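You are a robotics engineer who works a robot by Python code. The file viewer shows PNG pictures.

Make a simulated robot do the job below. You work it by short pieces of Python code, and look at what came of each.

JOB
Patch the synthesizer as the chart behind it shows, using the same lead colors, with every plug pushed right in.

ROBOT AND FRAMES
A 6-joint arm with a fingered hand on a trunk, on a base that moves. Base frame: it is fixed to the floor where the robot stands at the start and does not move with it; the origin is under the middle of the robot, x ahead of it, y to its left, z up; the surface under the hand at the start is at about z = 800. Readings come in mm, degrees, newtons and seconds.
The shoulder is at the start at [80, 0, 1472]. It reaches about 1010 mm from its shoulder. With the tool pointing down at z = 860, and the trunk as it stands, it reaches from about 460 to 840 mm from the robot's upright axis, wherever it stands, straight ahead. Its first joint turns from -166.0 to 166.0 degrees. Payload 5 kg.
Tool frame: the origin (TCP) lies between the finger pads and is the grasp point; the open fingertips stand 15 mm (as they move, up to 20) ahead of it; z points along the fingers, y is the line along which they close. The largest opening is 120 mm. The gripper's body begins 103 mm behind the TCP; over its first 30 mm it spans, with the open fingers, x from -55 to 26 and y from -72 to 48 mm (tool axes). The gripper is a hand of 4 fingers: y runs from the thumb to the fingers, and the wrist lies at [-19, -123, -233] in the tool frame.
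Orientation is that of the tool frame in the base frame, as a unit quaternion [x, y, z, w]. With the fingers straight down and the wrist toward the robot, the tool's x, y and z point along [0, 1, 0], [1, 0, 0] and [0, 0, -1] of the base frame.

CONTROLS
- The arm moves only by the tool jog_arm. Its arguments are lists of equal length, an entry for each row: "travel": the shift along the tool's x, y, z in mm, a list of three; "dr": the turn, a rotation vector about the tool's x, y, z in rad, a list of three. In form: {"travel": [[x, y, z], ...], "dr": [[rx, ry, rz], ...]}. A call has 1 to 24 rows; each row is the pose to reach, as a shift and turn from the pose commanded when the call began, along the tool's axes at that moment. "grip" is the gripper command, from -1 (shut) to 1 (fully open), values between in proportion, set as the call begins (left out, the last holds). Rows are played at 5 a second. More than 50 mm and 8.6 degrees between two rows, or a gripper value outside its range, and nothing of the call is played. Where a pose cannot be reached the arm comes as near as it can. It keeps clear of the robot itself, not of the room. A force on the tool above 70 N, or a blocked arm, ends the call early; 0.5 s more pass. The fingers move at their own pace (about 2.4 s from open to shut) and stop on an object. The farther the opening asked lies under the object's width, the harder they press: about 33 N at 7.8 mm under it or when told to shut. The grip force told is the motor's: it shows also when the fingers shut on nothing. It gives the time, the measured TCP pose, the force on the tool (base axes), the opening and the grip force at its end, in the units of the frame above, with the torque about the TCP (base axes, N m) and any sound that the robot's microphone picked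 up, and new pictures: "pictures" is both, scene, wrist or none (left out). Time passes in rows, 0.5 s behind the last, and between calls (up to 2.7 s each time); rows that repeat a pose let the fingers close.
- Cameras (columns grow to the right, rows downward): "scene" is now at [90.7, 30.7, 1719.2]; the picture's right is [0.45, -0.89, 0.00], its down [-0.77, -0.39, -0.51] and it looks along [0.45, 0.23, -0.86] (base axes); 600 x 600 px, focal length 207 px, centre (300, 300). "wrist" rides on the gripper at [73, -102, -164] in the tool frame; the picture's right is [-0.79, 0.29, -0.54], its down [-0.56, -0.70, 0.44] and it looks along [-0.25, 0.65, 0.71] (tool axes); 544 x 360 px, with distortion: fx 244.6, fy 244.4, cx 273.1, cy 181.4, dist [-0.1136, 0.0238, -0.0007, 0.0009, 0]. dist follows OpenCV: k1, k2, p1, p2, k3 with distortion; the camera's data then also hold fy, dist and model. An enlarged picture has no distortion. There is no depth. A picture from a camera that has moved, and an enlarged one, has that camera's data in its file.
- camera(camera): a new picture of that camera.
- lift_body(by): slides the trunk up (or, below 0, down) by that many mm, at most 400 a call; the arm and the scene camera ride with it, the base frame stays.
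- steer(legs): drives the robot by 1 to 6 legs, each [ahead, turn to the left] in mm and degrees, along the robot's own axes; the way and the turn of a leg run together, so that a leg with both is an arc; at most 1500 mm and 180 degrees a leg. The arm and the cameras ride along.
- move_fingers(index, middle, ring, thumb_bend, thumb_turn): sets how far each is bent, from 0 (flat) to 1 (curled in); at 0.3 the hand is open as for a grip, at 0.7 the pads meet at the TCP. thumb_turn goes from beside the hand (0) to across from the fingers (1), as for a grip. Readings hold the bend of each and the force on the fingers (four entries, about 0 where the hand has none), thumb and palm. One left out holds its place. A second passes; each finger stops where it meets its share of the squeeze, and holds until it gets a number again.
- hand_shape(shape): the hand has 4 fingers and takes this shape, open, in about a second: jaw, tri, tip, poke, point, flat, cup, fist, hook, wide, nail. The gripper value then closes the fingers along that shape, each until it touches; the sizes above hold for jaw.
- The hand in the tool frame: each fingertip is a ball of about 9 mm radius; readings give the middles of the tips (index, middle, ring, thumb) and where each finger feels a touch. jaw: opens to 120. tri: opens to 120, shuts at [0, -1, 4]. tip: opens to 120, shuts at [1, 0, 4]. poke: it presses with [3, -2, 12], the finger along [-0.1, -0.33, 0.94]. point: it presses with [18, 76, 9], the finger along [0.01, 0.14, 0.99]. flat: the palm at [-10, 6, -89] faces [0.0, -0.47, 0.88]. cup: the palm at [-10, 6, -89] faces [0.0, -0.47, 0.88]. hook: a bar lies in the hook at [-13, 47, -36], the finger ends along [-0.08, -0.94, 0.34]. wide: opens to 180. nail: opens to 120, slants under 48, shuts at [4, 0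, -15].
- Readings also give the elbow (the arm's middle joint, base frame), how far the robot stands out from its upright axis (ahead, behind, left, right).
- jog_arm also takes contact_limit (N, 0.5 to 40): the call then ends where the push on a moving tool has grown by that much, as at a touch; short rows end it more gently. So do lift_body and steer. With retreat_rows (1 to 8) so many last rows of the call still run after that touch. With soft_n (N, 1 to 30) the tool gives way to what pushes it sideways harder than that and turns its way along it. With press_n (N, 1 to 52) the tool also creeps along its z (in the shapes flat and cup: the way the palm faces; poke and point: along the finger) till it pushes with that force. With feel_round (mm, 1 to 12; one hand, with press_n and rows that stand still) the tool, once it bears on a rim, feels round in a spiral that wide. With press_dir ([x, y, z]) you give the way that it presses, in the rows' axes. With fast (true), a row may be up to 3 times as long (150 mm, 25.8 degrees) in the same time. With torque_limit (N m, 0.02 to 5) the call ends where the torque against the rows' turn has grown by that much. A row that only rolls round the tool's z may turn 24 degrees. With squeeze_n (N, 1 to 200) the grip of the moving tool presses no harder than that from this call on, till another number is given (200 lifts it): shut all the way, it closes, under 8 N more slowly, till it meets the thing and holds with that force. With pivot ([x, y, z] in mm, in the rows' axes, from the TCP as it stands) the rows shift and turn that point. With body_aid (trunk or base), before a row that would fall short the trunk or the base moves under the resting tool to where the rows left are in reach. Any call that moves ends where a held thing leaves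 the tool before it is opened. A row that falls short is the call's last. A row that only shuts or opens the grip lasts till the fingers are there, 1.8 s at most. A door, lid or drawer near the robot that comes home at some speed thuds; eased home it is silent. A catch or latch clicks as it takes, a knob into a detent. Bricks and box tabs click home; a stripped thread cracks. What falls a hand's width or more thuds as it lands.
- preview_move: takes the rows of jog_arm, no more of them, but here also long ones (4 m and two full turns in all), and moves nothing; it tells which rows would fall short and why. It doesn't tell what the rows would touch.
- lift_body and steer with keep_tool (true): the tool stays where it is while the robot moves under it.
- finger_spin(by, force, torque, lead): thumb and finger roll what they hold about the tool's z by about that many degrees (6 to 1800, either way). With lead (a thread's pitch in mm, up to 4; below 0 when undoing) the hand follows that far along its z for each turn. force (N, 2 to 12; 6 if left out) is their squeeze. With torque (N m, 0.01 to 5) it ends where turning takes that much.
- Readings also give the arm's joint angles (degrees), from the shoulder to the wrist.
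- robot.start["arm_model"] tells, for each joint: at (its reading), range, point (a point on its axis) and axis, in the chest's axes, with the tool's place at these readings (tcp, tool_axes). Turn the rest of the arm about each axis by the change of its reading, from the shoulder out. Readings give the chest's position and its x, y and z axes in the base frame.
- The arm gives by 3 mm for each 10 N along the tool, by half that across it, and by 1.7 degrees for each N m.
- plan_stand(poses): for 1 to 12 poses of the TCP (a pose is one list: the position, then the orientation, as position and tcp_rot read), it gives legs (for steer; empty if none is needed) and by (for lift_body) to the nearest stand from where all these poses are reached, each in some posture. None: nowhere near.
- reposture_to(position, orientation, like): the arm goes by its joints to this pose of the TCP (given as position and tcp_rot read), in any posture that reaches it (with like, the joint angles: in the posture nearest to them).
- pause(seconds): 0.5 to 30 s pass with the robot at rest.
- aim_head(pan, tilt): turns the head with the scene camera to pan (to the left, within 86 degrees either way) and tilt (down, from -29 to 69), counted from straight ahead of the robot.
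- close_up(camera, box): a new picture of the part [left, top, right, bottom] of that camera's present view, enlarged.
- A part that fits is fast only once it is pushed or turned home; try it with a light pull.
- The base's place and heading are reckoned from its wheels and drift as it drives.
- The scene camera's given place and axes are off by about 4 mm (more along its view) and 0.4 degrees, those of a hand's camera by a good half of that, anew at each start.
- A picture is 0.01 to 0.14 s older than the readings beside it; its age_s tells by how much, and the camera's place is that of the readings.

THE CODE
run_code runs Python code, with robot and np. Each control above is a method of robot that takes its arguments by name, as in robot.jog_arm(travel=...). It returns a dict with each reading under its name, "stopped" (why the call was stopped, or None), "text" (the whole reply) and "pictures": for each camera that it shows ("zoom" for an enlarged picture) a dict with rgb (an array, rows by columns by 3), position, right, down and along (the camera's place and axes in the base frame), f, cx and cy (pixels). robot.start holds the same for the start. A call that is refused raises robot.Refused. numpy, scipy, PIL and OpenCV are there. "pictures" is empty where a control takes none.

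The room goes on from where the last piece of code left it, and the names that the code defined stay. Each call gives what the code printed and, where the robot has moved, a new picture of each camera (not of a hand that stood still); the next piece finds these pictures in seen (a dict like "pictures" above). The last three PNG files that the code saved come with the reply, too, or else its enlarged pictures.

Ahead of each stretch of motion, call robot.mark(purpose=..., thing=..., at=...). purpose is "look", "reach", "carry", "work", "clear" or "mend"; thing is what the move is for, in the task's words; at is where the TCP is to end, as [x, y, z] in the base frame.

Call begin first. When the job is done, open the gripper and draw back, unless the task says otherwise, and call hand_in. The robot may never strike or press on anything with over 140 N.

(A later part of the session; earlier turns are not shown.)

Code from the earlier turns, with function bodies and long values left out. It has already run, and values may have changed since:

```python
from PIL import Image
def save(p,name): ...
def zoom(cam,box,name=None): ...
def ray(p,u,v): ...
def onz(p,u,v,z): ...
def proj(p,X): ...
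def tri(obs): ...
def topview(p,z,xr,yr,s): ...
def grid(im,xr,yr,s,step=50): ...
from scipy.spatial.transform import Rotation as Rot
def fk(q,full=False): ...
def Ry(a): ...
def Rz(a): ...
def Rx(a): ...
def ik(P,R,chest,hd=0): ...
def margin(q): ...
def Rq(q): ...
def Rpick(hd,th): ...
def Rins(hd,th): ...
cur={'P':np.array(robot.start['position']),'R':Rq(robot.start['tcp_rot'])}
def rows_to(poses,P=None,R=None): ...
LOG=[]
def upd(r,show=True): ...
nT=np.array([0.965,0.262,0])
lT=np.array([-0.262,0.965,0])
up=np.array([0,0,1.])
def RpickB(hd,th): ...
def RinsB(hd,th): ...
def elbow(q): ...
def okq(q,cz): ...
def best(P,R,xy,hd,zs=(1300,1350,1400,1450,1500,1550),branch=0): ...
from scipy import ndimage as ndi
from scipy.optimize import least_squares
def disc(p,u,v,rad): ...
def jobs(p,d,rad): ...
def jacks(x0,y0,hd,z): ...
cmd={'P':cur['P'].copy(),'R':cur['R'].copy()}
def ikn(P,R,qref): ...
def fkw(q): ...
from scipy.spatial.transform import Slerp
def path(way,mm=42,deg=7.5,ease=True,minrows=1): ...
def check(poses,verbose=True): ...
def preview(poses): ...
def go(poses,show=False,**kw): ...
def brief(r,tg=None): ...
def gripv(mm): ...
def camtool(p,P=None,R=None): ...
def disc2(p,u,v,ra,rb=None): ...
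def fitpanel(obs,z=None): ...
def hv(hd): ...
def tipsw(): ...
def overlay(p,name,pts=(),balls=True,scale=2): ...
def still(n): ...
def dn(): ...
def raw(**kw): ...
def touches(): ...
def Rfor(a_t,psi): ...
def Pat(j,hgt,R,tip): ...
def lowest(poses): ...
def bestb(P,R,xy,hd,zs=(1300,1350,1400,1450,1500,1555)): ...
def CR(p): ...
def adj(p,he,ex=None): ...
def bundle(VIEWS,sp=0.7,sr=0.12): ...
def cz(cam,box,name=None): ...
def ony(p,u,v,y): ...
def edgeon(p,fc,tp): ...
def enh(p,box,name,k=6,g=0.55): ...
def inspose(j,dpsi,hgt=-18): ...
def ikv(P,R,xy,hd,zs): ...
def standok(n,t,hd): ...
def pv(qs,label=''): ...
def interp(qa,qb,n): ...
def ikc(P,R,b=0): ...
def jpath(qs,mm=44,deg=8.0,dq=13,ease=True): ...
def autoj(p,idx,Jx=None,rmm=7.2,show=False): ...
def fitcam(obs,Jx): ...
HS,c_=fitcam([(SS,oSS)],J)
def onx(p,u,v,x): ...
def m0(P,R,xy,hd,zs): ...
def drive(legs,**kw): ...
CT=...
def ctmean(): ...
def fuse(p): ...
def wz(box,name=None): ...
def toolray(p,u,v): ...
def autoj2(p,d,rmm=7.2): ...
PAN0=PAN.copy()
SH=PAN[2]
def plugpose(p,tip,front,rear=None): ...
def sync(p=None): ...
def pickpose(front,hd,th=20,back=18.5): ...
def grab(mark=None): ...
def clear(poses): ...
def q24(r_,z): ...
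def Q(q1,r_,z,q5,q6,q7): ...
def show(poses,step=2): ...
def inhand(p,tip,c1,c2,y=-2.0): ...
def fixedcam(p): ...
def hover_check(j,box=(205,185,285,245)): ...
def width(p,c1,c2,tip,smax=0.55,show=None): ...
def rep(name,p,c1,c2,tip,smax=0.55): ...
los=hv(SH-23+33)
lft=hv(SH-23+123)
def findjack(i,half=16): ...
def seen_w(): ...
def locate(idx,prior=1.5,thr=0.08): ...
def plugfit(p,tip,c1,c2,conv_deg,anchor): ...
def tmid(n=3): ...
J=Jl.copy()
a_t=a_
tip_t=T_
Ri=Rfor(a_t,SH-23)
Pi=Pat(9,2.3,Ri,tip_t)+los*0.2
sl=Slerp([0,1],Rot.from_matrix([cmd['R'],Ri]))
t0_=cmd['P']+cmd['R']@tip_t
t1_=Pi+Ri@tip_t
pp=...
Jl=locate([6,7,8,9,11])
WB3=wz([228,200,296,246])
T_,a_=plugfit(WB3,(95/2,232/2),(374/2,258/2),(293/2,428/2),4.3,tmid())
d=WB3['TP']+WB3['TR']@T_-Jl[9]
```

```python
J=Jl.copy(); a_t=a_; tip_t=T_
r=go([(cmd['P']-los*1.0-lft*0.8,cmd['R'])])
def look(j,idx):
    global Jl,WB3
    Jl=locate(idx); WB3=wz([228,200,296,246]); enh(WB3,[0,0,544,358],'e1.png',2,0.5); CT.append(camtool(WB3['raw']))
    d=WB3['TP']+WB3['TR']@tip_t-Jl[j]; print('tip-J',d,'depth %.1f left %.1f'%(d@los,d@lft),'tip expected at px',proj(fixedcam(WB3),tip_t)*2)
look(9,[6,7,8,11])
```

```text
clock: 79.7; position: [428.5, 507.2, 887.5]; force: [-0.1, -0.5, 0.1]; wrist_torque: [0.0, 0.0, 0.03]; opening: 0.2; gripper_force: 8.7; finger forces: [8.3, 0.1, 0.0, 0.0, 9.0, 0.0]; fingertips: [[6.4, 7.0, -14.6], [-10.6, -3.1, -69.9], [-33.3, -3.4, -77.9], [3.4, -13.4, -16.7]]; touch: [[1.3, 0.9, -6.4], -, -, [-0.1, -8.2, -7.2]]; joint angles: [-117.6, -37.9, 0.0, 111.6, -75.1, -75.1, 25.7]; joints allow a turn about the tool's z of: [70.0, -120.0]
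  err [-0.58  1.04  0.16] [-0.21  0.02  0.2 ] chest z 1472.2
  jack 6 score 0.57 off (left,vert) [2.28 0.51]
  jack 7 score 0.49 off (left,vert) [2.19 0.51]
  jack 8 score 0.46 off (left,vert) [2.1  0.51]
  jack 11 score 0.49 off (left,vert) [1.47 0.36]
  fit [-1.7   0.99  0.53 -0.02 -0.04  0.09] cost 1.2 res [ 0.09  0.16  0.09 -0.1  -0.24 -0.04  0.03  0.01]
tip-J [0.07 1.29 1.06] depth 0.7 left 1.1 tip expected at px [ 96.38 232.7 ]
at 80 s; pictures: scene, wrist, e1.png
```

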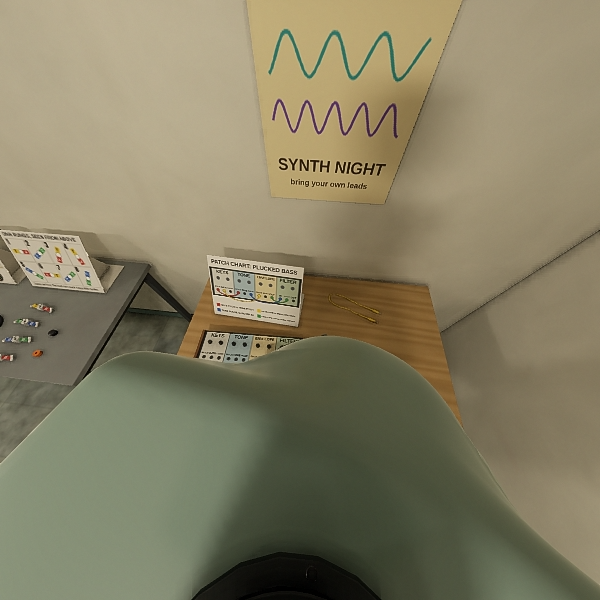

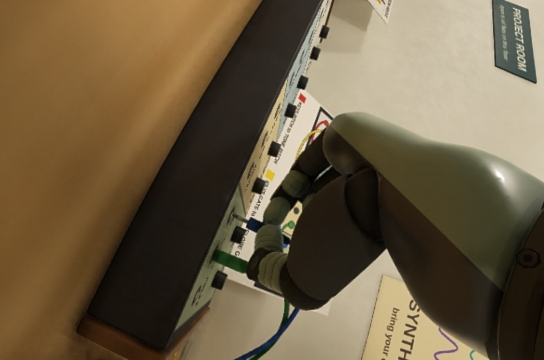

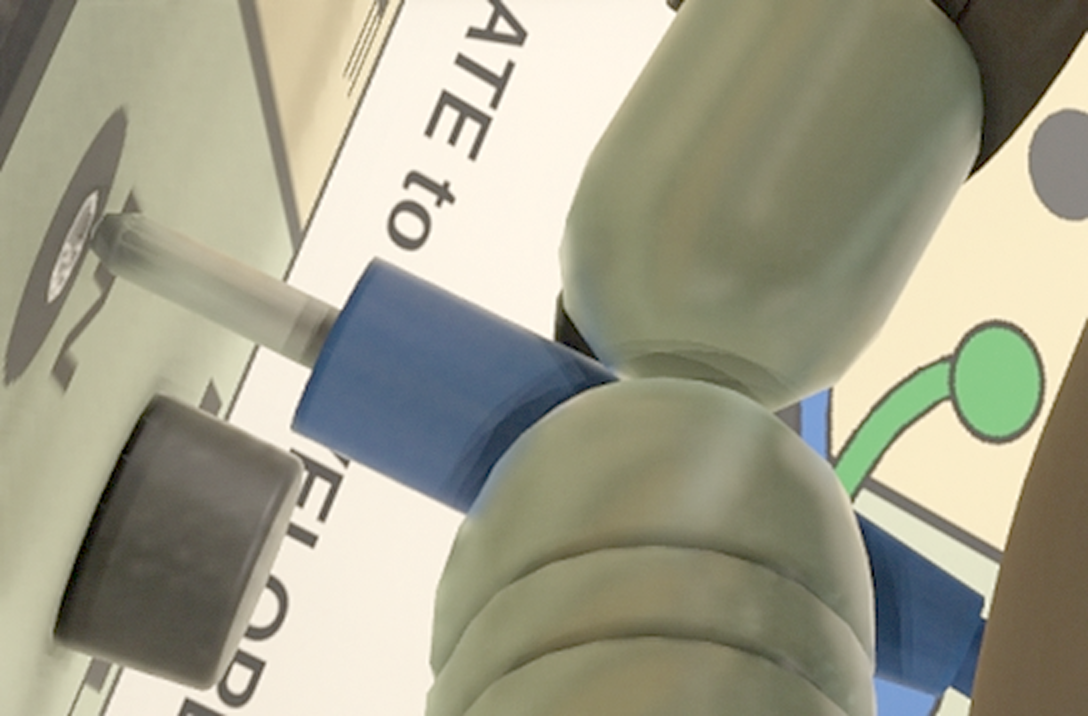

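```python
P1=cmd['P'].copy(); R1=cmd['R'].copy(); dv=-lft*1.2-los*0.6
r=go([(P1+dv,R1)])
r=raw(**still(6),press_n=2.5,press_dir=dn())
WB3=wz([228,200,296,246]); enh(WB3,[0,0,544,358],'e1.png',2,0.5)
```

```text
clock: 80.4; position: [431.5, 504.7, 886.2]; force: [1.0, -0.1, -1.3]; wrist_torque: [0.0, 0.02, 0.04]; opening: 0.2; gripper_force: 9.0; finger forces: [8.3, 0.1, 0.1, 0.0, 8.8, 0.1]; fingertips: [[6.4, 7.0, -14.6], [-10.6, -3.1, -69.9], [-33.3, -3.4, -77.9], [3.4, -13.4, -16.7]]; touch: [[2.2, 1.2, -7.5], -, -, [-0.3, -8.4, -6.4]]; joint angles: [-117.7, -38.1, 0.0, 111.6, -75.1, -75.2, 26.0]; joints allow a turn about the tool's z of: [70.0, -120.0]
  err [ 2.39 -0.12 -1.14] [-0.31 -0.13  0.14] chest z 1472.2
clock: 81.7; position: [429.5, 505.2, 883.8]; force: [0.5, -0.2, 0.5]; mean force: [-0.18, 0.2, 0.52]; wrist_torque: [-0.01, 0.0, 0.0]; opening: 0.2; gripper_force: 9.3; finger forces: [8.4, 0.0, 0.0, 0.0, 9.2, 0.0]; fingertips: [[6.4, 6.3, -14.9], [-10.6, -3.1, -69.9], [-33.3, -3.4, -77.9], [3.4, -13.4, -16.7]]; touch: [[1.6, 1.0, -8.8], -, -, [0.3, -8.2, -6.9]]; joint angles: [-118.0, -37.9, 0.0, 111.0, -75.1, -75.4, 26.4]; joints allow a turn about the tool's z of: [70.0, -120.0]
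at 82 s; pictures: scene, wrist, e1.png
```

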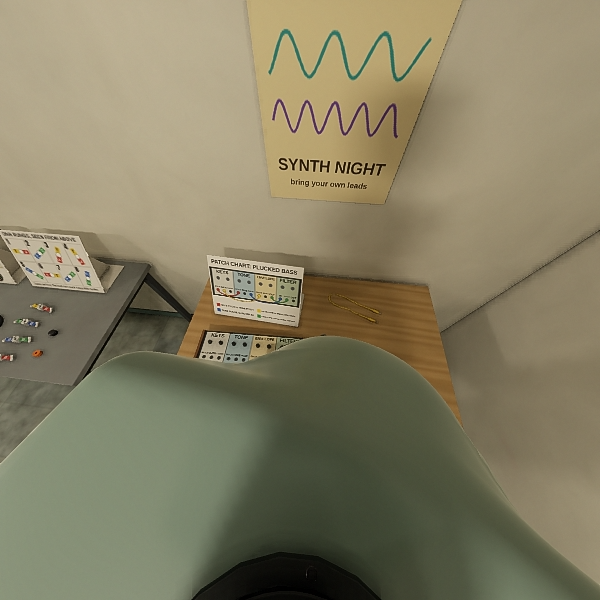

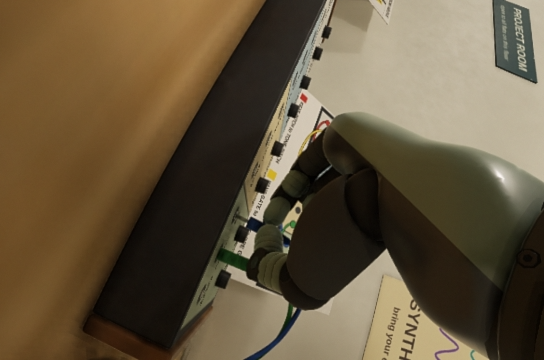

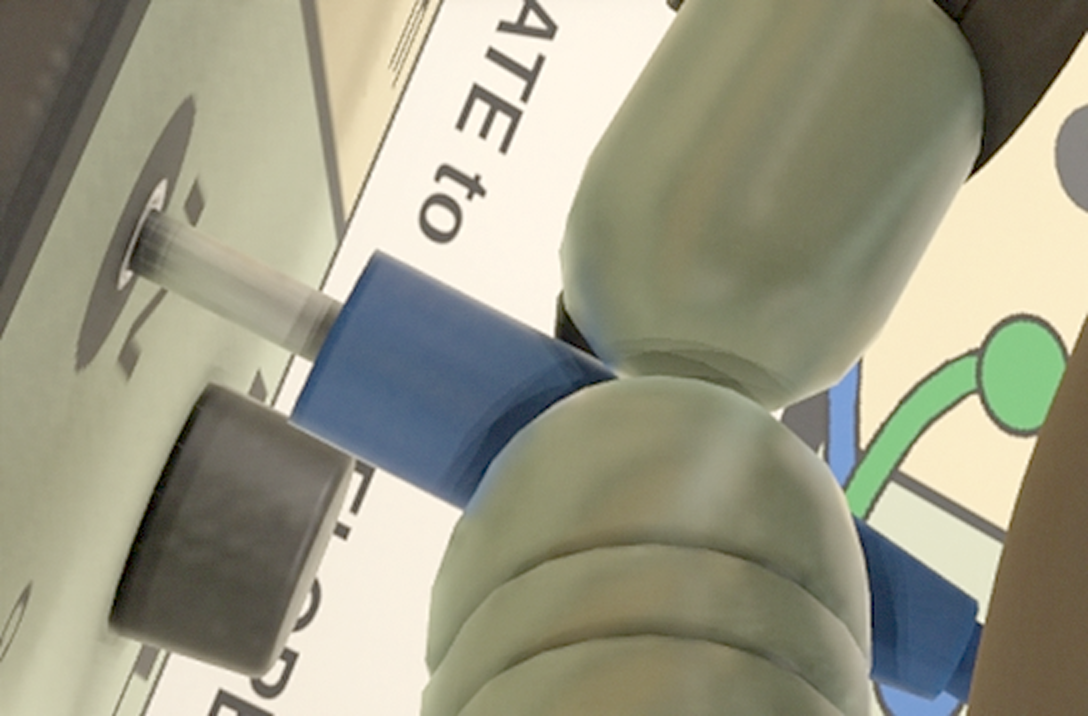

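```python
P1=cmd['P'].copy(); R1=cmd['R'].copy(); dv=lft*1.5-los*3.2
r=go([(P1+dv*min(1,0.3+k/8.)-[0,0,k],R1) for k in (1,2.5,4,5.5,7,8.5,10,11.5,13)],contact_limit=13)
WB3=wz([228,200,296,246]); enh(WB3,[0,0,544,358],'e1.png',2,0.5)
```

```text
clock: 84.0; position: [427.1, 505.5, 871.4]; force: [-0.6, 2.0, 6.8]; wrist_torque: [0.02, 0.03, 0.0]; opening: 0.2; gripper_force: 19.9; finger forces: [17.7, 0.0, 0.1, 0.0, 16.8, 0.1]; fingertips: [[5.1, 7.8, -13.6], [-10.6, -3.1, -69.9], [-33.3, -3.4, -77.9], [3.2, -12.8, -17.2]]; touch: [[1.4, 1.6, -7.1], -, -, [-0.9, -6.7, -6.8]]; joint angles: [-119.5, -37.0, 0.0, 108.6, -75.2, -76.3, 28.4]; joints allow a turn about the tool's z of: [70.0, -120.0]
  err [1.13 0.47 0.6 ] [0. 0. 0.] chest z 1472.2
at 84 s; pictures: scene, wrist, e1.png
```

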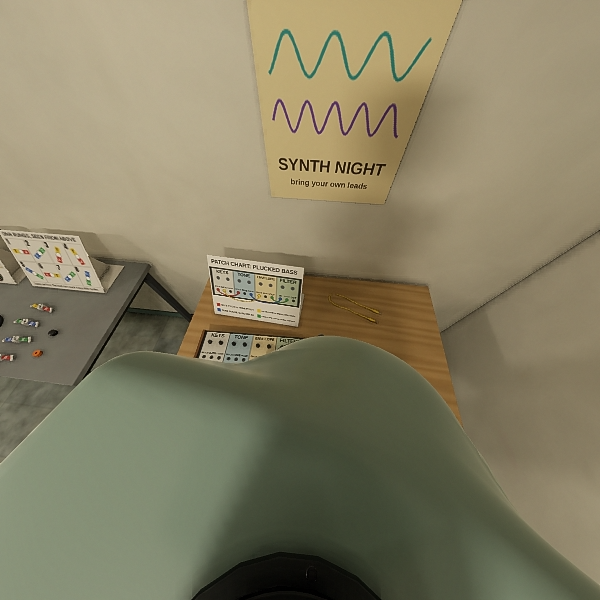

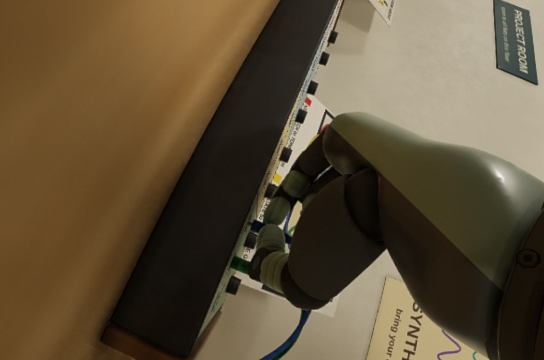

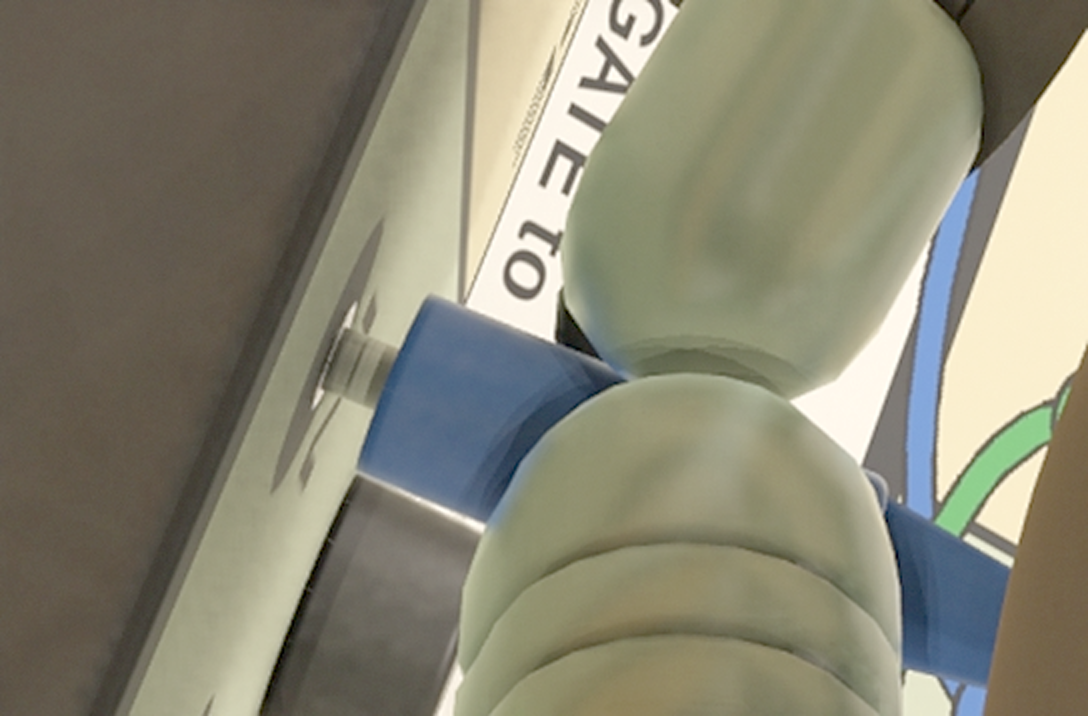

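```python
P1=cmd['P']+[0,0.6,0]; R1=cmd['R'].copy()
r=go([(P1-[0,0,k],R1) for k in (1.5,3,4.5,6,7)],contact_limit=9)
WB3=wz([228,200,296,246]); enh(WB3,[0,0,544,358],'e1.png',2,0.5)
```

```text
clock: 85.4; position: [426.5, 506.0, 866.7]; force: [1.4, 1.9, 12.2]; wrist_torque: [0.02, 0.13, 0.01]; opening: 0.2; gripper_force: 20.2; finger forces: [18.8, 0.0, 0.0, 0.0, 19.0, 0.0]; fingertips: [[5.1, 7.8, -13.6], [-10.6, -3.1, -69.9], [-33.3, -3.4, -77.9], [0.7, -12.1, -17.2]]; touch: [[-0.1, 3.4, -6.8], -, -, [-2.5, -6.6, -7.6]]; joint angles: [-119.7, -36.6, 0.0, 107.4, -75.5, -76.3, 29.3]; joints allow a turn about the tool's z of: [70.0, -120.0]; heard: snap
  err [0.53 0.37 2.9 ] [0. 0. 0.] chest z 1472.3
at 85 s; pictures: scene, wrist, e1.png
```

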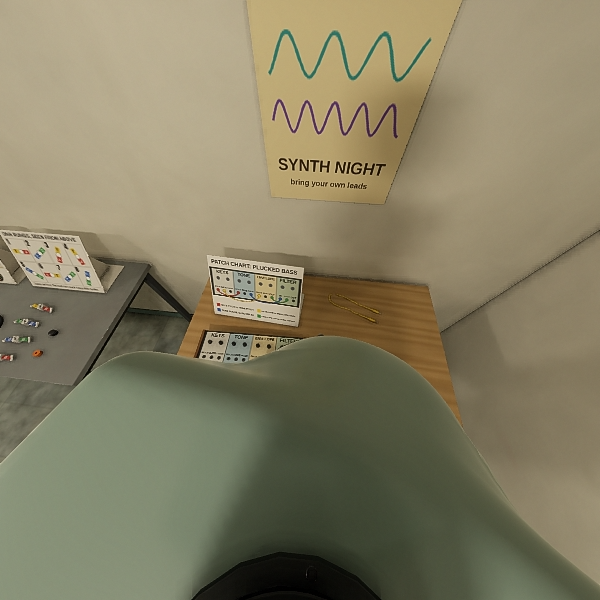

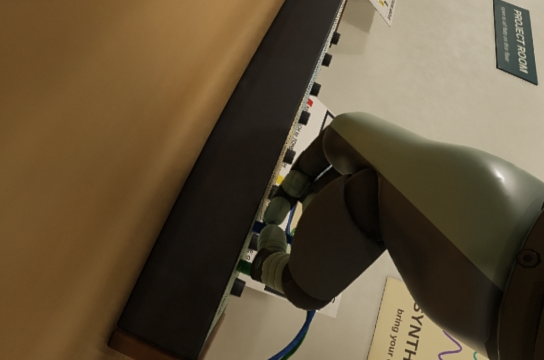

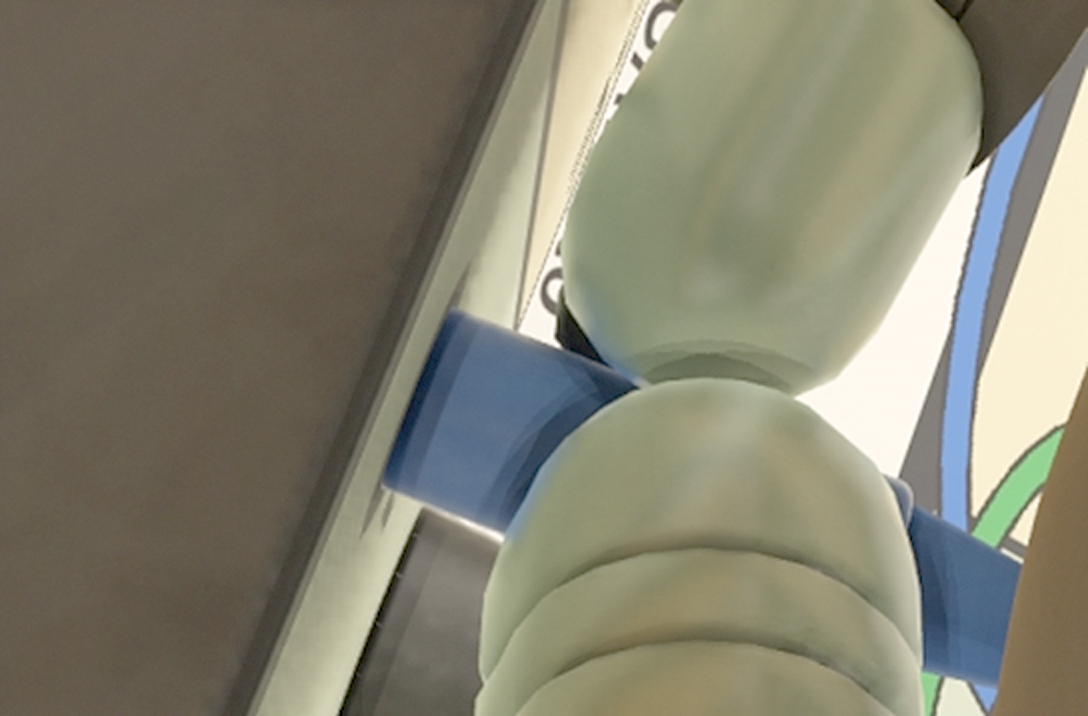

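```python
P1=cmd['P'].copy(); R1=cmd['R'].copy()
r=go([(P1+[0.3,0.4,k],R1) for k in (3.5,7,9.5,9.5,9.5)])
WB3=wz([228,200,296,246]); enh(WB3,[0,0,544,358],'e1.png',2,0.5)
a_t=np.array([0.957,0.03,0.29]); tip_t=np.array([34,-2,0.])
ST1=(cur['chest'].copy(),cur['hd'])
PK3={'gN':pickpose((270,347),-174.5),'i8':inspose(8,-15),'b2':pickpose((610,60),-68),'i5':inspose(5,-10),'rL':pickpose((461,89),-135),'i3':inspose(3,-10),'y2':pickpose((720,260),-52),'i6':inspose(6,10),'i1':inspose(1,20),'i0':inspose(0,-10)}
c1,h1=ST1
for back,turn in ((0,20),(0,35),(0,50),(0,65),(-60,35),(-60,50),(-120,35),(-200,0),(-260,10),(-320,15)):
    xy=c1+back*np.sinc(turn/360.)*hv(h1+turn/2); hd=h1+turn
    o={k:m0(P,R,xy,hd,(1472,1510,1555)) for k,(P,R) in PK3.items()}
    print(back,turn,standok(xy@nT,xy@lT,hd),{k:int(v[0]) for k,v in o.items()},[ (v[1],None if v[2] is None else np.round(v[2][[0,1,3,4,5,6]]).astype(int).tolist()) for k,v in o.items() if k in('gN','i8')])
```

```text
clock: 86.6; position: [428.2, 507.1, 871.5]; force: [-0.2, 2.8, -8.2]; mean force: [-0.4, 2.3, -6.1]; wrist_torque: [0.04, -0.07, -0.03]; opening: 0.2; gripper_force: 19.9; finger forces: [18.4, 0.0, 0.0, 0.0, 14.9, 0.0]; fingertips: [[4.0, 7.1, -14.3], [-10.6, -3.1, -69.9], [-33.3, -3.4, -77.9], [5.1, -11.8, -15.4]]; touch: [[1.4, 2.0, -8.1], -, -, [1.5, -6.6, -6.8]]; joint angles: [-119.4, -37.1, 0.0, 108.7, -75.1, -76.2, 28.3]; joints allow a turn about the tool's z of: [70.0, -120.0]
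  err [ 1.93  1.07 -1.8 ] [-0.31  0.17  0.06] chest z 1472.1
0 20 True {'gN': -1, 'i8': 5, 'b2': 18, 'i5': 20, 'rL': 8, 'i3': 19, 'y2': 10, 'i6': 0, 'i1': 11, 'i0': 17} [(1555, [51, -23, 92, 16, -107, -125]), (1472, [-103, -37, 105, -81, -73, 29])]
0 35 True {'gN': 6, 'i8': 0, 'b2': 20, 'i5': 13, 'rL': 9, 'i3': 15, 'y2': 12, 'i6': -4, 'i1': 8, 'i0': 19} [(1555, [69, -20, 90, 15, -109, -128]), (1472, [-90, -40, 105, -81, -75, 31])]
0 50 True {'gN': 5, 'i8': -4, 'b2': 22, 'i5': 8, 'rL': 9, 'i3': 9, 'y2': 13, 'i6': -19, 'i1': -2, 'i0': 18} [(1555, [86, -18, 88, 14, -110, -129]), (1472, [-70, -42, 106, -83, -71, 33])]
0 65 True {'gN': 4, 'i8': -9, 'b2': 22, 'i5': -3, 'rL': 5, 'i3': -2, 'y2': 16, 'i6': -1, 'i1': -8, 'i0': 16} [(1555, [100, -15, 86, 14, -111, -128]), (1472, [-32, -44, 106, -95, -50, 34])]
-60 35 True {'gN': 7, 'i8': -1, 'b2': 16, 'i5': 0, 'rL': 4, 'i3': 11, 'y2': 11, 'i6': -19, 'i1': -1, 'i0': 20} [(1555, [58, -15, 86, 22, -107, -117]), (1472, [-37, -39, 105, -105, -27, 33])]
-60 50 True {'gN': 7, 'i8': -19, 'b2': 17, 'i5': -7, 'rL': 7, 'i3': 6, 'y2': 10, 'i6': -15, 'i1': 0, 'i0': 20} [(1555, [74, -13, 85, 21, -108, -118]), (1472, [-11, -39, 105, -119, -18, 43])]
-120 35 True {'gN': 10, 'i8': -16, 'b2': 14, 'i5': -3, 'rL': 2, 'i3': 10, 'y2': -99, 'i6': -10, 'i1': 10, 'i0': 22} [(1555, [51, -9, 81, 26, -105, -110]), (1555, [-13, -27, 84, -172, -18, 92])]
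-200 0 True {'gN': 12, 'i8': -3, 'b2': -99, 'i5': 2, 'rL': -99, 'i3': 12, 'y2': -99, 'i6': 7, 'i1': 13, 'i0': 20} [(1555, [11, 1, 71, 28, -103, -106]), (1555, [-32, -19, 80, 139, -19, 135])]
-260 10 True {'gN': 15, 'i8': 8, 'b2': -99, 'i5': 5, 'rL': -99, 'i3': 5, 'y2': -99, 'i6': 6, 'i1': 11, 'i0': 15} [(1555, [18, 10, 59, 30, -99, -104]), (1555, [-16, -12, 75, 123, -22, 149])]
-320 15 True {'gN': 21, 'i8': 15, 'b2': -99, 'i5': 8, 'rL': -99, 'i3': -4, 'y2': -99, 'i6': 7, 'i1': 13, 'i0': 12} [(1555, [21, 21, 43, 30, -93, -105]), (1555, [-8, -4, 67, 117, -24, 154])]
at 87 s; pictures: scene, wrist, e1.png
```

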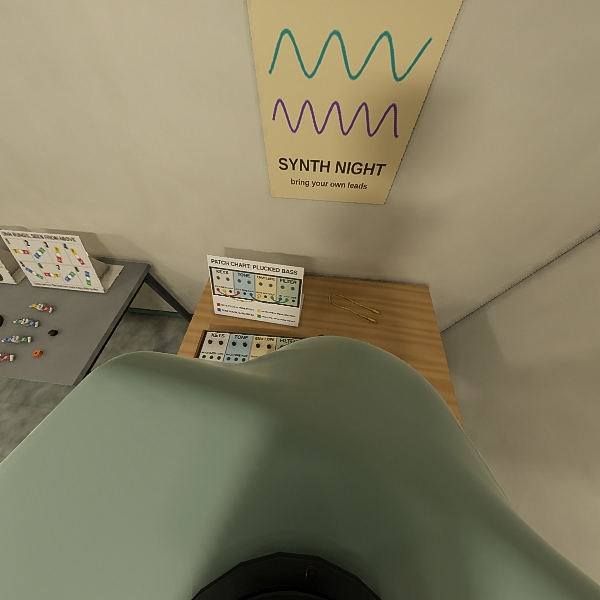

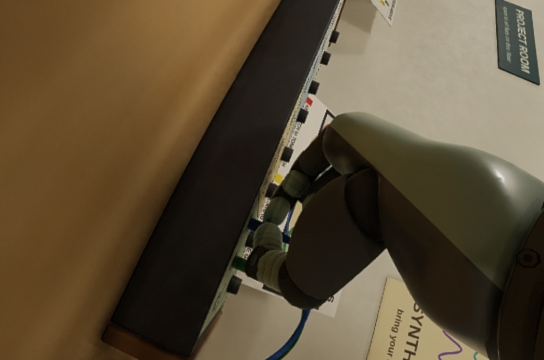

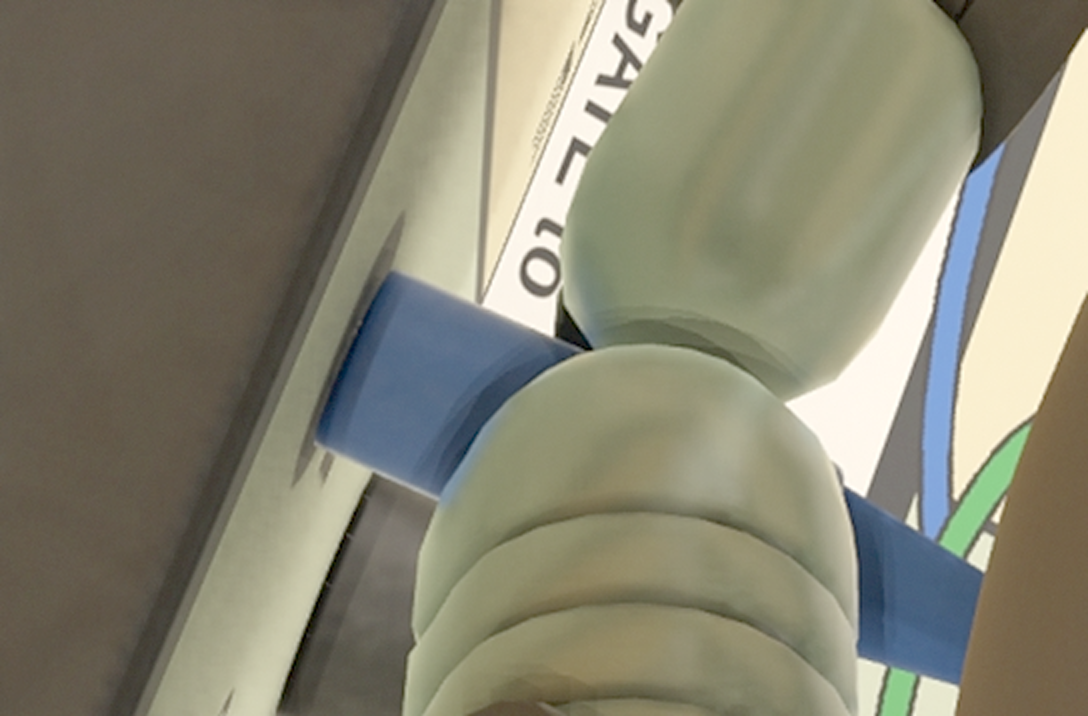

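```python
def release(psi,back=24,rise=22,lower=3.5):
    P1=cmd['P']-[0,0,lower]; R1=cmd['R'].copy(); hh=hv(psi)
    return go([(P1,R1)]*3+[(P1-hh*back*0.4+[0,0,2],R1),(P1-hh*back*0.85+[0,0,rise*0.45],R1),(P1-hh*back+[0,0,rise],R1)],grip=gripv(21))
robot.mark(purpose='clear',thing='blue plug in FILTER IN',at=[404,509,890])
r=release(SH-23)
WB3=wz([170,160,300,290],'w1.png')
robot.mark(purpose='reach',thing='free green plug',at=[290,350,800])
r=drive([[-320,15]])
```

```text
clock: 88.2; position: [402.9, 508.0, 891.6]; force: [0.1, -0.1, -0.3]; wrist_torque: [0.0, -0.02, 0.02]; opening: 22.8; gripper_force: 0.1; finger forces: [0.0, 0.1, 0.0, 0.0, 0.0, 0.0]; fingertips: [[4.2, 20.9, -14.7], [-11.7, -3.7, -56.3], [-33.0, -8.1, -65.4], [2.1, -20.9, -17.2]]; joint angles: [-130.5, -36.3, 0.0, 111.9, -71.8, -87.6, 27.5]; joints allow a turn about the tool's z of: [30.0, -110.0]
  err [ 0.53 -0.19 -0.2 ] [-0.15  0.17  0.03] chest z 1472.2
clock: 90.3; position: [35.8, 547.0, 892.3]; force: [0.1, -0.3, 1.4]; wrist_torque: [-0.02, 0.0, -0.03]; opening: 21.9; gripper_force: 0.1; finger forces: [0.0, 0.1, 0.1, 0.1, 0.0, 0.0]; fingertips: [[4.1, 20.2, -14.9], [-11.7, -3.7, -56.3], [-33.0, -8.1, -65.4], [2.5, -19.7, -17.8]]; joint angles: [-130.5, -36.1, 0.0, 111.8, -71.9, -87.7, 27.4]
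chest [-143.8  306.5 1471.6] 10.433471836574357 n,l -58.46399999999999 333.4481 [296.0, 296.0, 338.0, 338.0]
at 90 s; pictures: scene, wrist, w1.png
```

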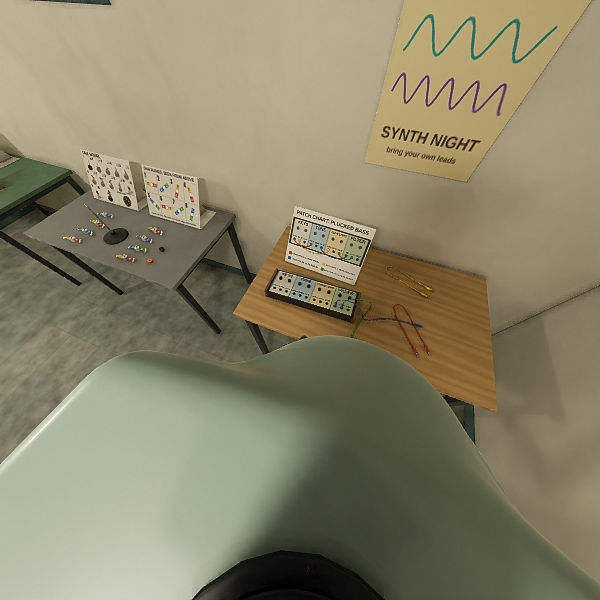

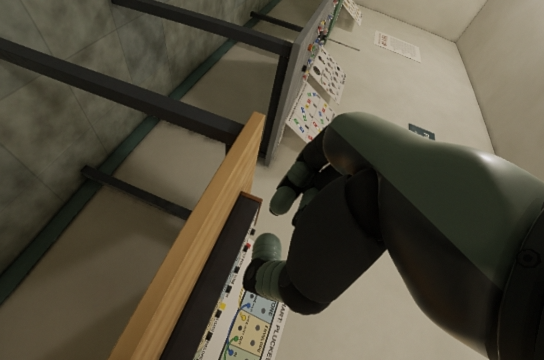

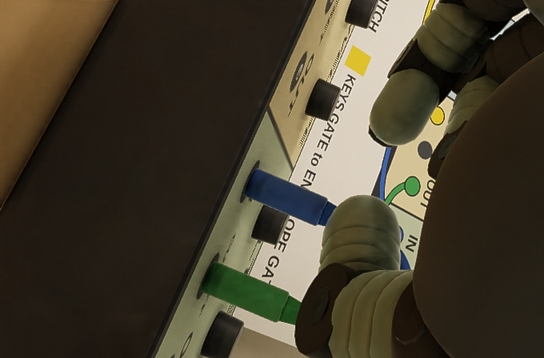

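```python
S4=adj(zoom('scene',[325,255,445,375],'s4.png'),HS)
S5=adj(zoom('scene',[266,262,346,322]),HS)
Jg=jacks(*PAN0)
o5=autoj(S5,range(8),Jg,show=True)
x,e=fitpanel([(S5,o5)],z=PAN0[3]); x[3]=PAN0[3]; print(x,e,PAN0)
xr=(250.,950.);yr=(-100.,620.)
Image.fromarray(grid(topview(S4,803.,xr,yr,0.7),xr,yr,0.7)).save('top.png')
```

```text
0 [ 65.11 268.64] [ 2.69 -1.13] [0.82 1.  ] True
1 [108.93 281.89] [ 2.62 -1.14] [0.82 1.  ] True
2 [153.25 295.3 ] [ 2.6  -1.12] [0.83 1.  ] True
3 [210.7  312.58] [ 2.56 -1.2 ] [0.84 0.99] True
4 [256.09 326.28] [ 2.54 -1.23] [0.84 0.99] True
5 [301.92 340.11] [ 2.49 -1.26] [0.85 0.98] True
6 [361.44 358.06] [ 2.5  -1.28] [0.85 1.  ] True
7 [408.41 372.19] [ 2.47 -1.34] [0.86 1.  ] True
[328.92 806.37  17.91 854.12] 0.04133838950429428 [327.17 807.19  17.9  854.12]
at 90 s; pictures: s4.png, top.png
```

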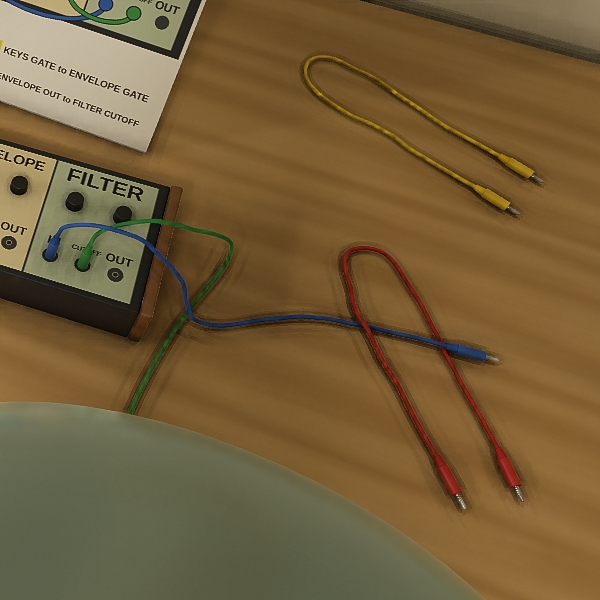

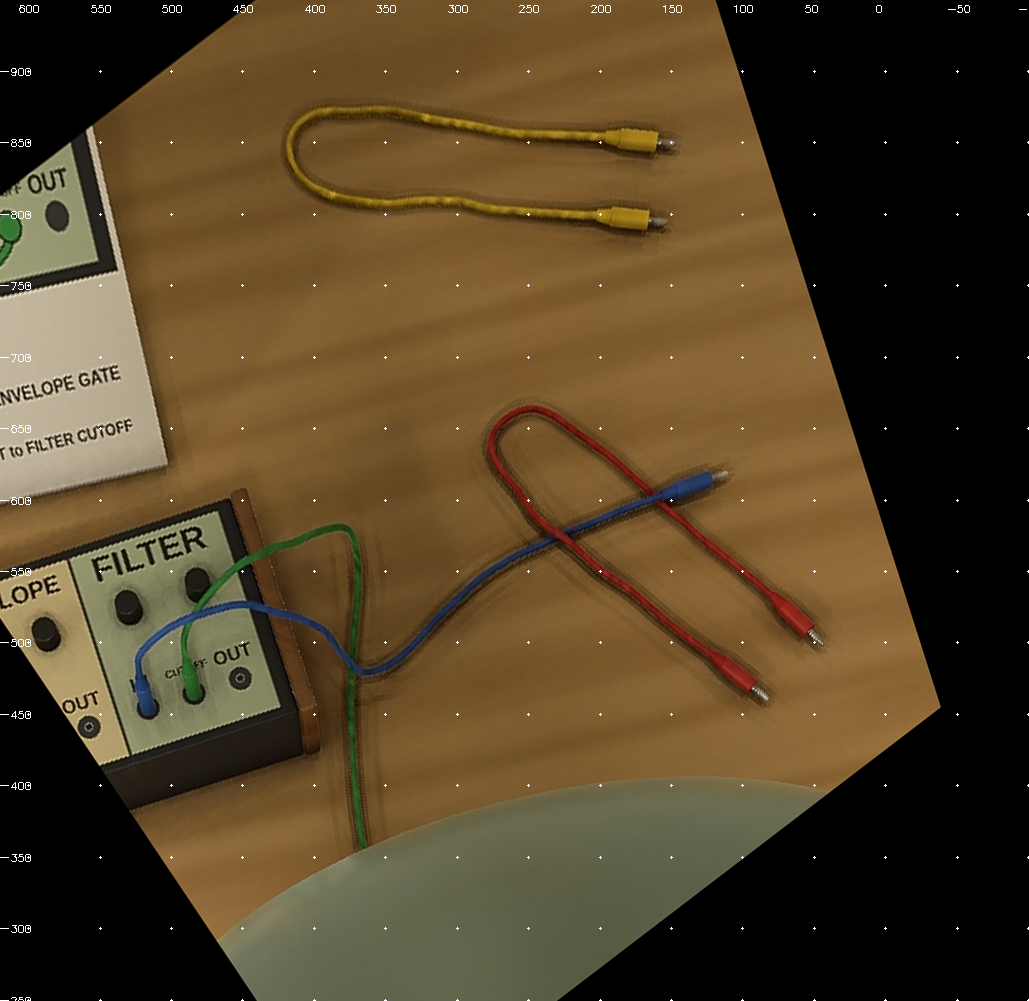

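```python
PAN=x.copy(); J=jacks(*PAN); SH=PAN[2]; sync()
Pg,Rg=pickpose((273,349),-174.5)
qg=ikn(Pg,Rg,np.array([20,0,0,90,30,-104,-100.])); qh=ikn(Pg+[0,0,45],Rg,qg); print(Pg,qg,qh)
way=[Q(-95,185,1030,-62,-62,2),Q(-58,275,1060,-35,-52,-28),Q(-20,330,1080,8,-80,-72),qh]
pp=jpath(way); show(pp); clear(pp); preview(pp)
```

```text
[289.44 351.39 795.32] [  20.52   14.38    0.     68.7    32.44 -109.34  -95.14] [  20.52   13.21    0.     77.98   34.32 -116.12  -90.3 ]
0 [ 32. 563. 890.] [-123.  -35.  113.  -71.  -81.   22.] m 31 plug hd -165 dip 84 y hd 100
2 [ 60. 624. 888.] [-98. -28. 113. -63. -63.   4.] m 22 plug hd -150 dip 78 y hd 97
4 [137. 659. 888.] [-75. -20. 112. -50. -55. -13.] m 13 plug hd -158 dip 73 y hd 90
6 [221. 654. 881.] [-56. -14. 110. -34. -52. -30.] m 11 plug hd -166 dip 67 y hd 85
8 [264. 596. 851.] [-41. -11. 109. -16. -60. -49.] m 12 plug hd -162 dip 54 y hd 84
10 [264. 544. 825.] [-28.  -9. 107.   1. -73. -65.] m 14 plug hd -162 dip 39 y hd 91
12 [276. 490. 820.] [-11.  -4. 103.  15. -88. -78.] m 20 plug hd -167 dip 25 y hd 96
14 [287. 433. 817.] [   4.    3.   93.   25. -101.  -85.] m 14 plug hd -171 dip 12 y hd 98
16 [290. 369. 833.] [  17.   11.   81.   33. -113.  -90.] m 2 plug hd -175 dip -0 y hd 96
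17 [290. 351. 840.] [  21.   13.   78.   34. -116.  -90.] m -1 plug hd -176 dip -3 y hd 95
clearance chart 278 synth 49 table 8
would fall short: row 18 (row 18: joint 5 at its end (1 is at the shoulder); short by 6.0 mm and 1.0 degrees; the last pose is in reach with the trunk moved by 50.0 mm; with body_aid the robot looks for a place from which the rows are in reach)
at 90 s; pictures: scene, wrist
```

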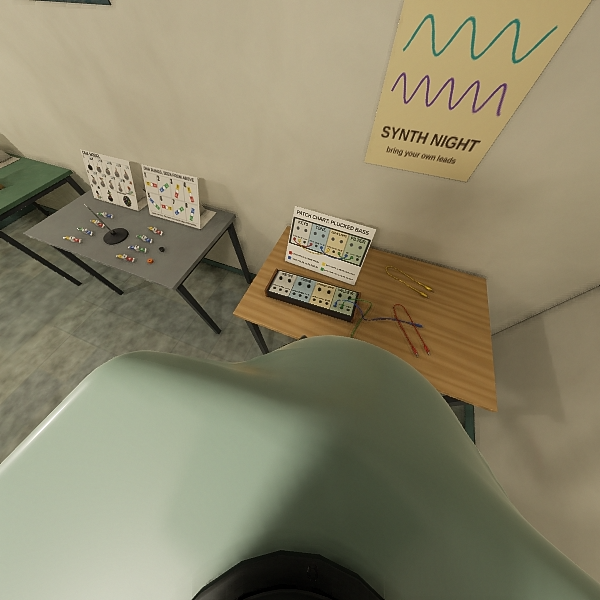

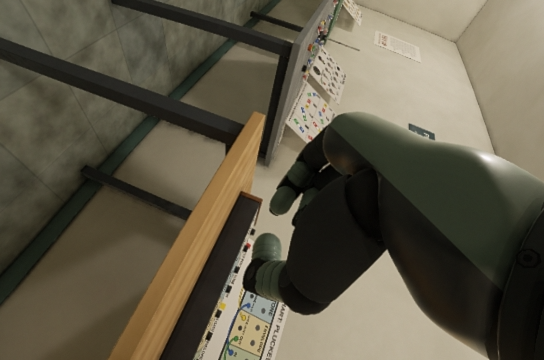

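```python
Rh=Rpick(-174.5,29); mid=np.array([3.5,-0.8,-15.2])
Ph=Pg+Rg@mid+[12,0,42]-Rh@mid
qh=ikn(Ph,Rh,qg); print(qh)
way=[Q(-95,185,1030,-62,-62,2),Q(-58,275,1065,-35,-50,-28),Q(-18,340,1095,12,-72,-76),qh]
pp=jpath(way); show(pp); clear(pp); preview(pp)
if min(P[2] for P,R in pp)>835:
    r=go(pp); WZ=wz([200,185,320,285],'wz.png'); CT.append(camtool(WZ['raw']))
```

```text
[  19.4    20.23    0.     64.28   33.09 -117.13  -87.92]
0 [ 33. 563. 890.] [-123.  -35.  113.  -71.  -81.   22.] m 31 plug hd -164 dip 84 y hd 100
2 [ 61. 624. 888.] [-97. -28. 113. -63. -63.   4.] m 22 plug hd -150 dip 78 y hd 97
4 [136. 664. 893.] [-75. -20. 112. -50. -54. -13.] m 13 plug hd -161 dip 73 y hd 91
6 [221. 666. 893.] [-57. -15. 111. -34. -50. -29.] m 11 plug hd -170 dip 68 y hd 86
8 [281. 615. 870.] [-39. -11. 110. -13. -56. -52.] m 12 plug hd -165 dip 58 y hd 85
10 [313. 555. 853.] [-20.  -6. 108.  11. -71. -75.] m 17 plug hd -166 dip 43 y hd 92
12 [338. 490. 834.] [ -4.   1.  99.  22. -85. -82.] m 27 plug hd -172 dip 29 y hd 93
14 [332. 438. 816.] [  5.   8.  87.  27. -97. -86.] m 18 plug hd -174 dip 14 y hd 95
16 [315. 389. 819.] [  14.   15.   74.   31. -109.  -88.] m 6 plug hd -176 dip -1 y hd 96
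18 [299. 351. 838.] [  19.   20.   64.   33. -117.  -88.] m -2 plug hd -176 dip -12 y hd 95
clearance chart 237 synth 5 table 12
would fall short: row 19 (row 19: joint 5 at its end (1 is at the shoulder); short by 11.0 mm and 3.0 degrees; the last pose is in reach with the trunk moved by 50.0 mm; with body_aid the robot looks for a place from which the rows are in reach)
at 90 s; pictures: scene, wrist
```

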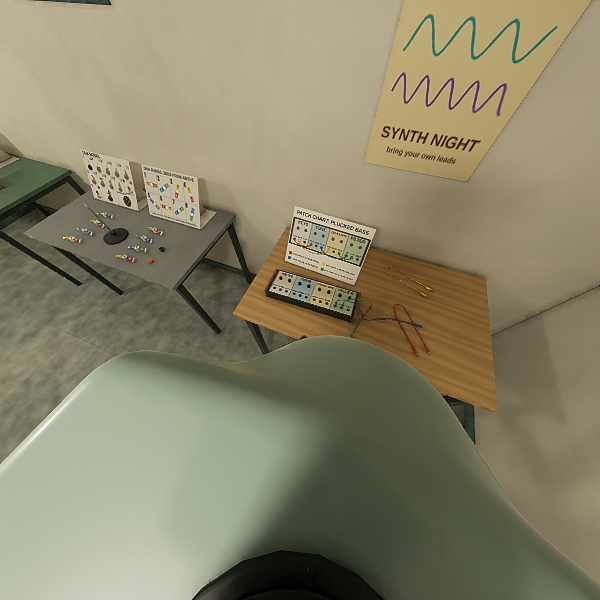

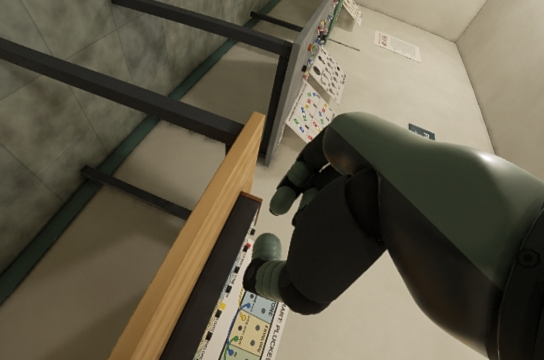

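```python
Rh=Rpick(-174.5,6)
Ph=Pg+Rg@mid+[3,0,40]-Rh@mid
sl=Slerp([0,1],Rot.from_matrix([cmd['R'],Rh]))
wayc=[([110,655,902],sl(0.15).as_matrix()),([235,650,905],sl(0.33).as_matrix()),([280,540,890],sl(0.6).as_matrix()),([284,420,868],sl(0.87).as_matrix()),(Ph,Rh)]
q=cur['q']; way=[]
for P,R in wayc: q=ikn(np.array(P,float),R,q); way.append(q)
pp=jpath(way); show(pp,1); clear(pp); preview(pp)
```

```text
0 [ 33. 561. 888.] [-124.  -36.  113.  -71.  -80.   24.] m 30 plug hd -171 dip 83 y hd 100
1 [ 30. 591. 883.] [-112.  -34.  114.  -69.  -68.   18.] m 32 plug hd -167 dip 79 y hd 102
2 [ 37. 623. 886.] [-100.  -32.  115.  -64.  -56.   11.] m 24 plug hd -169 dip 76 y hd 104
3 [ 63. 649. 895.] [-88. -30. 116. -58. -46.   1.] m 17 plug hd -174 dip 74 y hd 103
4 [102. 656. 902.] [-77. -28. 116. -52. -42.  -8.] m 11 plug hd -176 dip 74 y hd 100
5 [141. 647. 899.] [-68. -26. 116. -43. -42. -19.] m 7 plug hd -170 dip 73 y hd 96
6 [163. 643. 892.] [-61. -24. 117. -32. -42. -31.] m 5 plug hd -165 dip 69 y hd 95
7 [177. 645. 887.] [-55. -23. 117. -20. -43. -43.] m -1 plug hd -164 dip 66 y hd 97
8 [191. 651. 888.] [-49. -21. 117.  -7. -43. -55.] m -1 plug hd -166 dip 63 y hd 99
9 [215. 653. 897.] [-41. -19. 117.   5. -45. -66.] m -1 plug hd -171 dip 61 y hd 99
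10 [252. 640. 908.] [-32. -17. 117.  15. -47. -74.] m -1 plug hd -178 dip 59 y hd 97
11 [270. 606. 899.] [-22. -15. 116.  24. -57. -81.] m 6 plug hd -177 dip 52 y hd 96
12 [275. 568. 891.] [-13. -13. 116.  31. -69. -86.] m 8 plug hd -176 dip 45 y hd 97
13 [283. 528. 889.] [ -4. -10. 115.  35. -80. -89.] m 11 plug hd -175 dip 39 y hd 97
14 [283. 487. 882.] [  3.  -7. 112.  37. -90. -90.] m 15 plug hd -175 dip 32 y hd 97
15 [281. 446. 873.] [ 10.  -4. 108.  38. -99. -91.] m 16 plug hd -175 dip 24 y hd 97
16 [287. 406. 864.] [  16.   -0.  102.   38. -105.  -93.] m 10 plug hd -176 dip 19 y hd 96
17 [293. 369. 846.] [  20.    4.   94.   37. -108.  -96.] m 7 plug hd -176 dip 13 y hd 96
18 [296. 352. 835.] [  22.    6.   89.   36. -109.  -97.] m 6 plug hd -176 dip 11 y hd 95
clearance chart 301 synth 76 table 33
would fall short: row 8, 9, 10, 11, 12, 13, 14, 15, 16, 17, 18, 19 (row 8: the arm would meet the robot's body; short by 5.0 mm and 1.0 degrees; another posture of the arm reaches the last pose; with body_aid the robot looks for a place from which the rows are in reach)
at 90 s; pictures: scene, wrist
```

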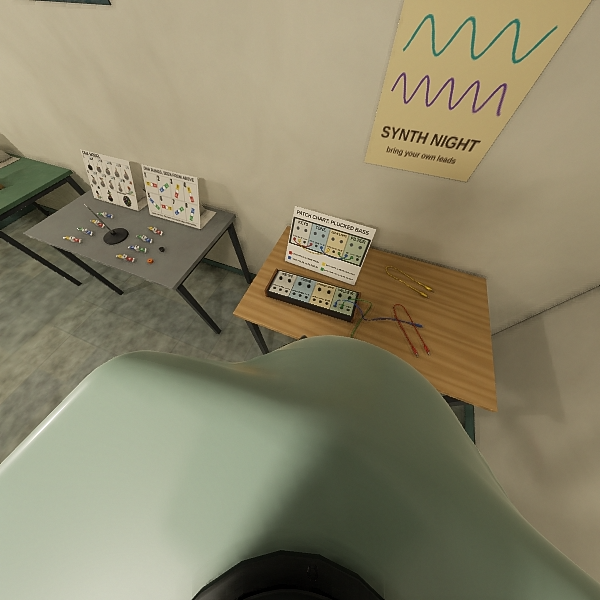

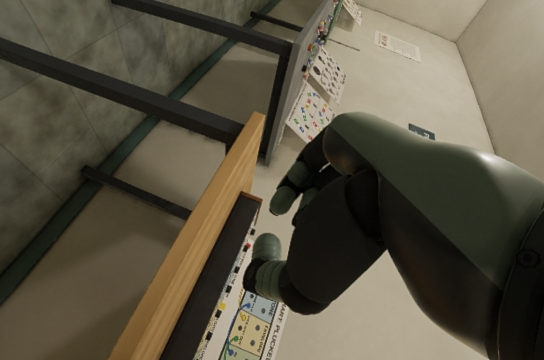

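```python
def pvok(poses):
    t,d=rows_to(poses[:24],cmd['P'],cmd['R']); tx=robot.preview_move(travel=t,dr=d)['text'].split('\n')[0]; print(tx); return tx.startswith('every')
way2=[np.array([-78,-24.5,0,114,-52,-48,-9.]),np.array([-34,-13.5,0,114.5,10,-51,-70.]),np.array([-4,-9,0,114.5,34,-80,-89.]),way[3],way[4]]
pp=jpath(way2); show(pp); clear(pp)
if pvok(pp):
    r=go(pp); WZ=wz([200,185,320,285],'wz.png'); CT.append(camtool(WZ['raw']))
```

```text
0 [ 31. 564. 888.] [-123.  -35.  112.  -71.  -80.   23.] m 31 plug hd -170 dip 83 y hd 100
2 [ 45. 638. 885.] [-97. -29. 113. -63. -56.   7.] m 22 plug hd -167 dip 76 y hd 102
4 [124. 660. 895.] [-76. -24. 114. -50. -48. -11.] m 12 plug hd -167 dip 74 y hd 95
6 [184. 652. 883.] [-58. -19. 114. -27. -49. -37.] m 8 plug hd -160 dip 66 y hd 93
8 [224. 658. 887.] [-43. -15. 114.  -1. -50. -60.] m 8 plug hd -166 dip 59 y hd 97
10 [288. 616. 900.] [-24. -12. 115.  20. -57. -78.] m 9 plug hd -175 dip 53 y hd 96
12 [295. 531. 894.] [ -4.  -9. 115.  34. -79. -89.] m 13 plug hd -175 dip 40 y hd 97
14 [285. 450. 876.] [  9.  -4. 109.  38. -98. -91.] m 17 plug hd -175 dip 26 y hd 97
16 [292. 370. 846.] [  20.    4.   94.   37. -108.  -96.] m 7 plug hd -176 dip 13 y hd 96
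17 [296. 352. 835.] [  22.    6.   89.   36. -109.  -97.] m 6 plug hd -176 dip 11 y hd 95
clearance chart 295 synth 74 table 33
every row is in reach
clock: 94.7; position: [296.7, 353.2, 834.5]; force: [0.3, -0.2, 0.4]; wrist_torque: [0.02, -0.03, -0.01]; opening: 21.8; gripper_force: 0.0; finger forces: [0.0, 0.0, 0.1, 0.1, 0.0, 0.1]; fingertips: [[4.1, 20.2, -14.9], [-11.7, -3.7, -56.3], [-33.0, -8.1, -65.4], [2.5, -19.7, -17.8]]; joint angles: [22.5, 6.1, 0.0, 88.9, 36.0, -109.5, -97.6]; joints allow a turn about the tool's z of: [180.0, -10.0]
  err [ 0.37  1.42 -0.81] [ 0.4   0.11 -0.  ] chest z 1473.2
at 95 s; pictures: scene, wrist, wz.png
```

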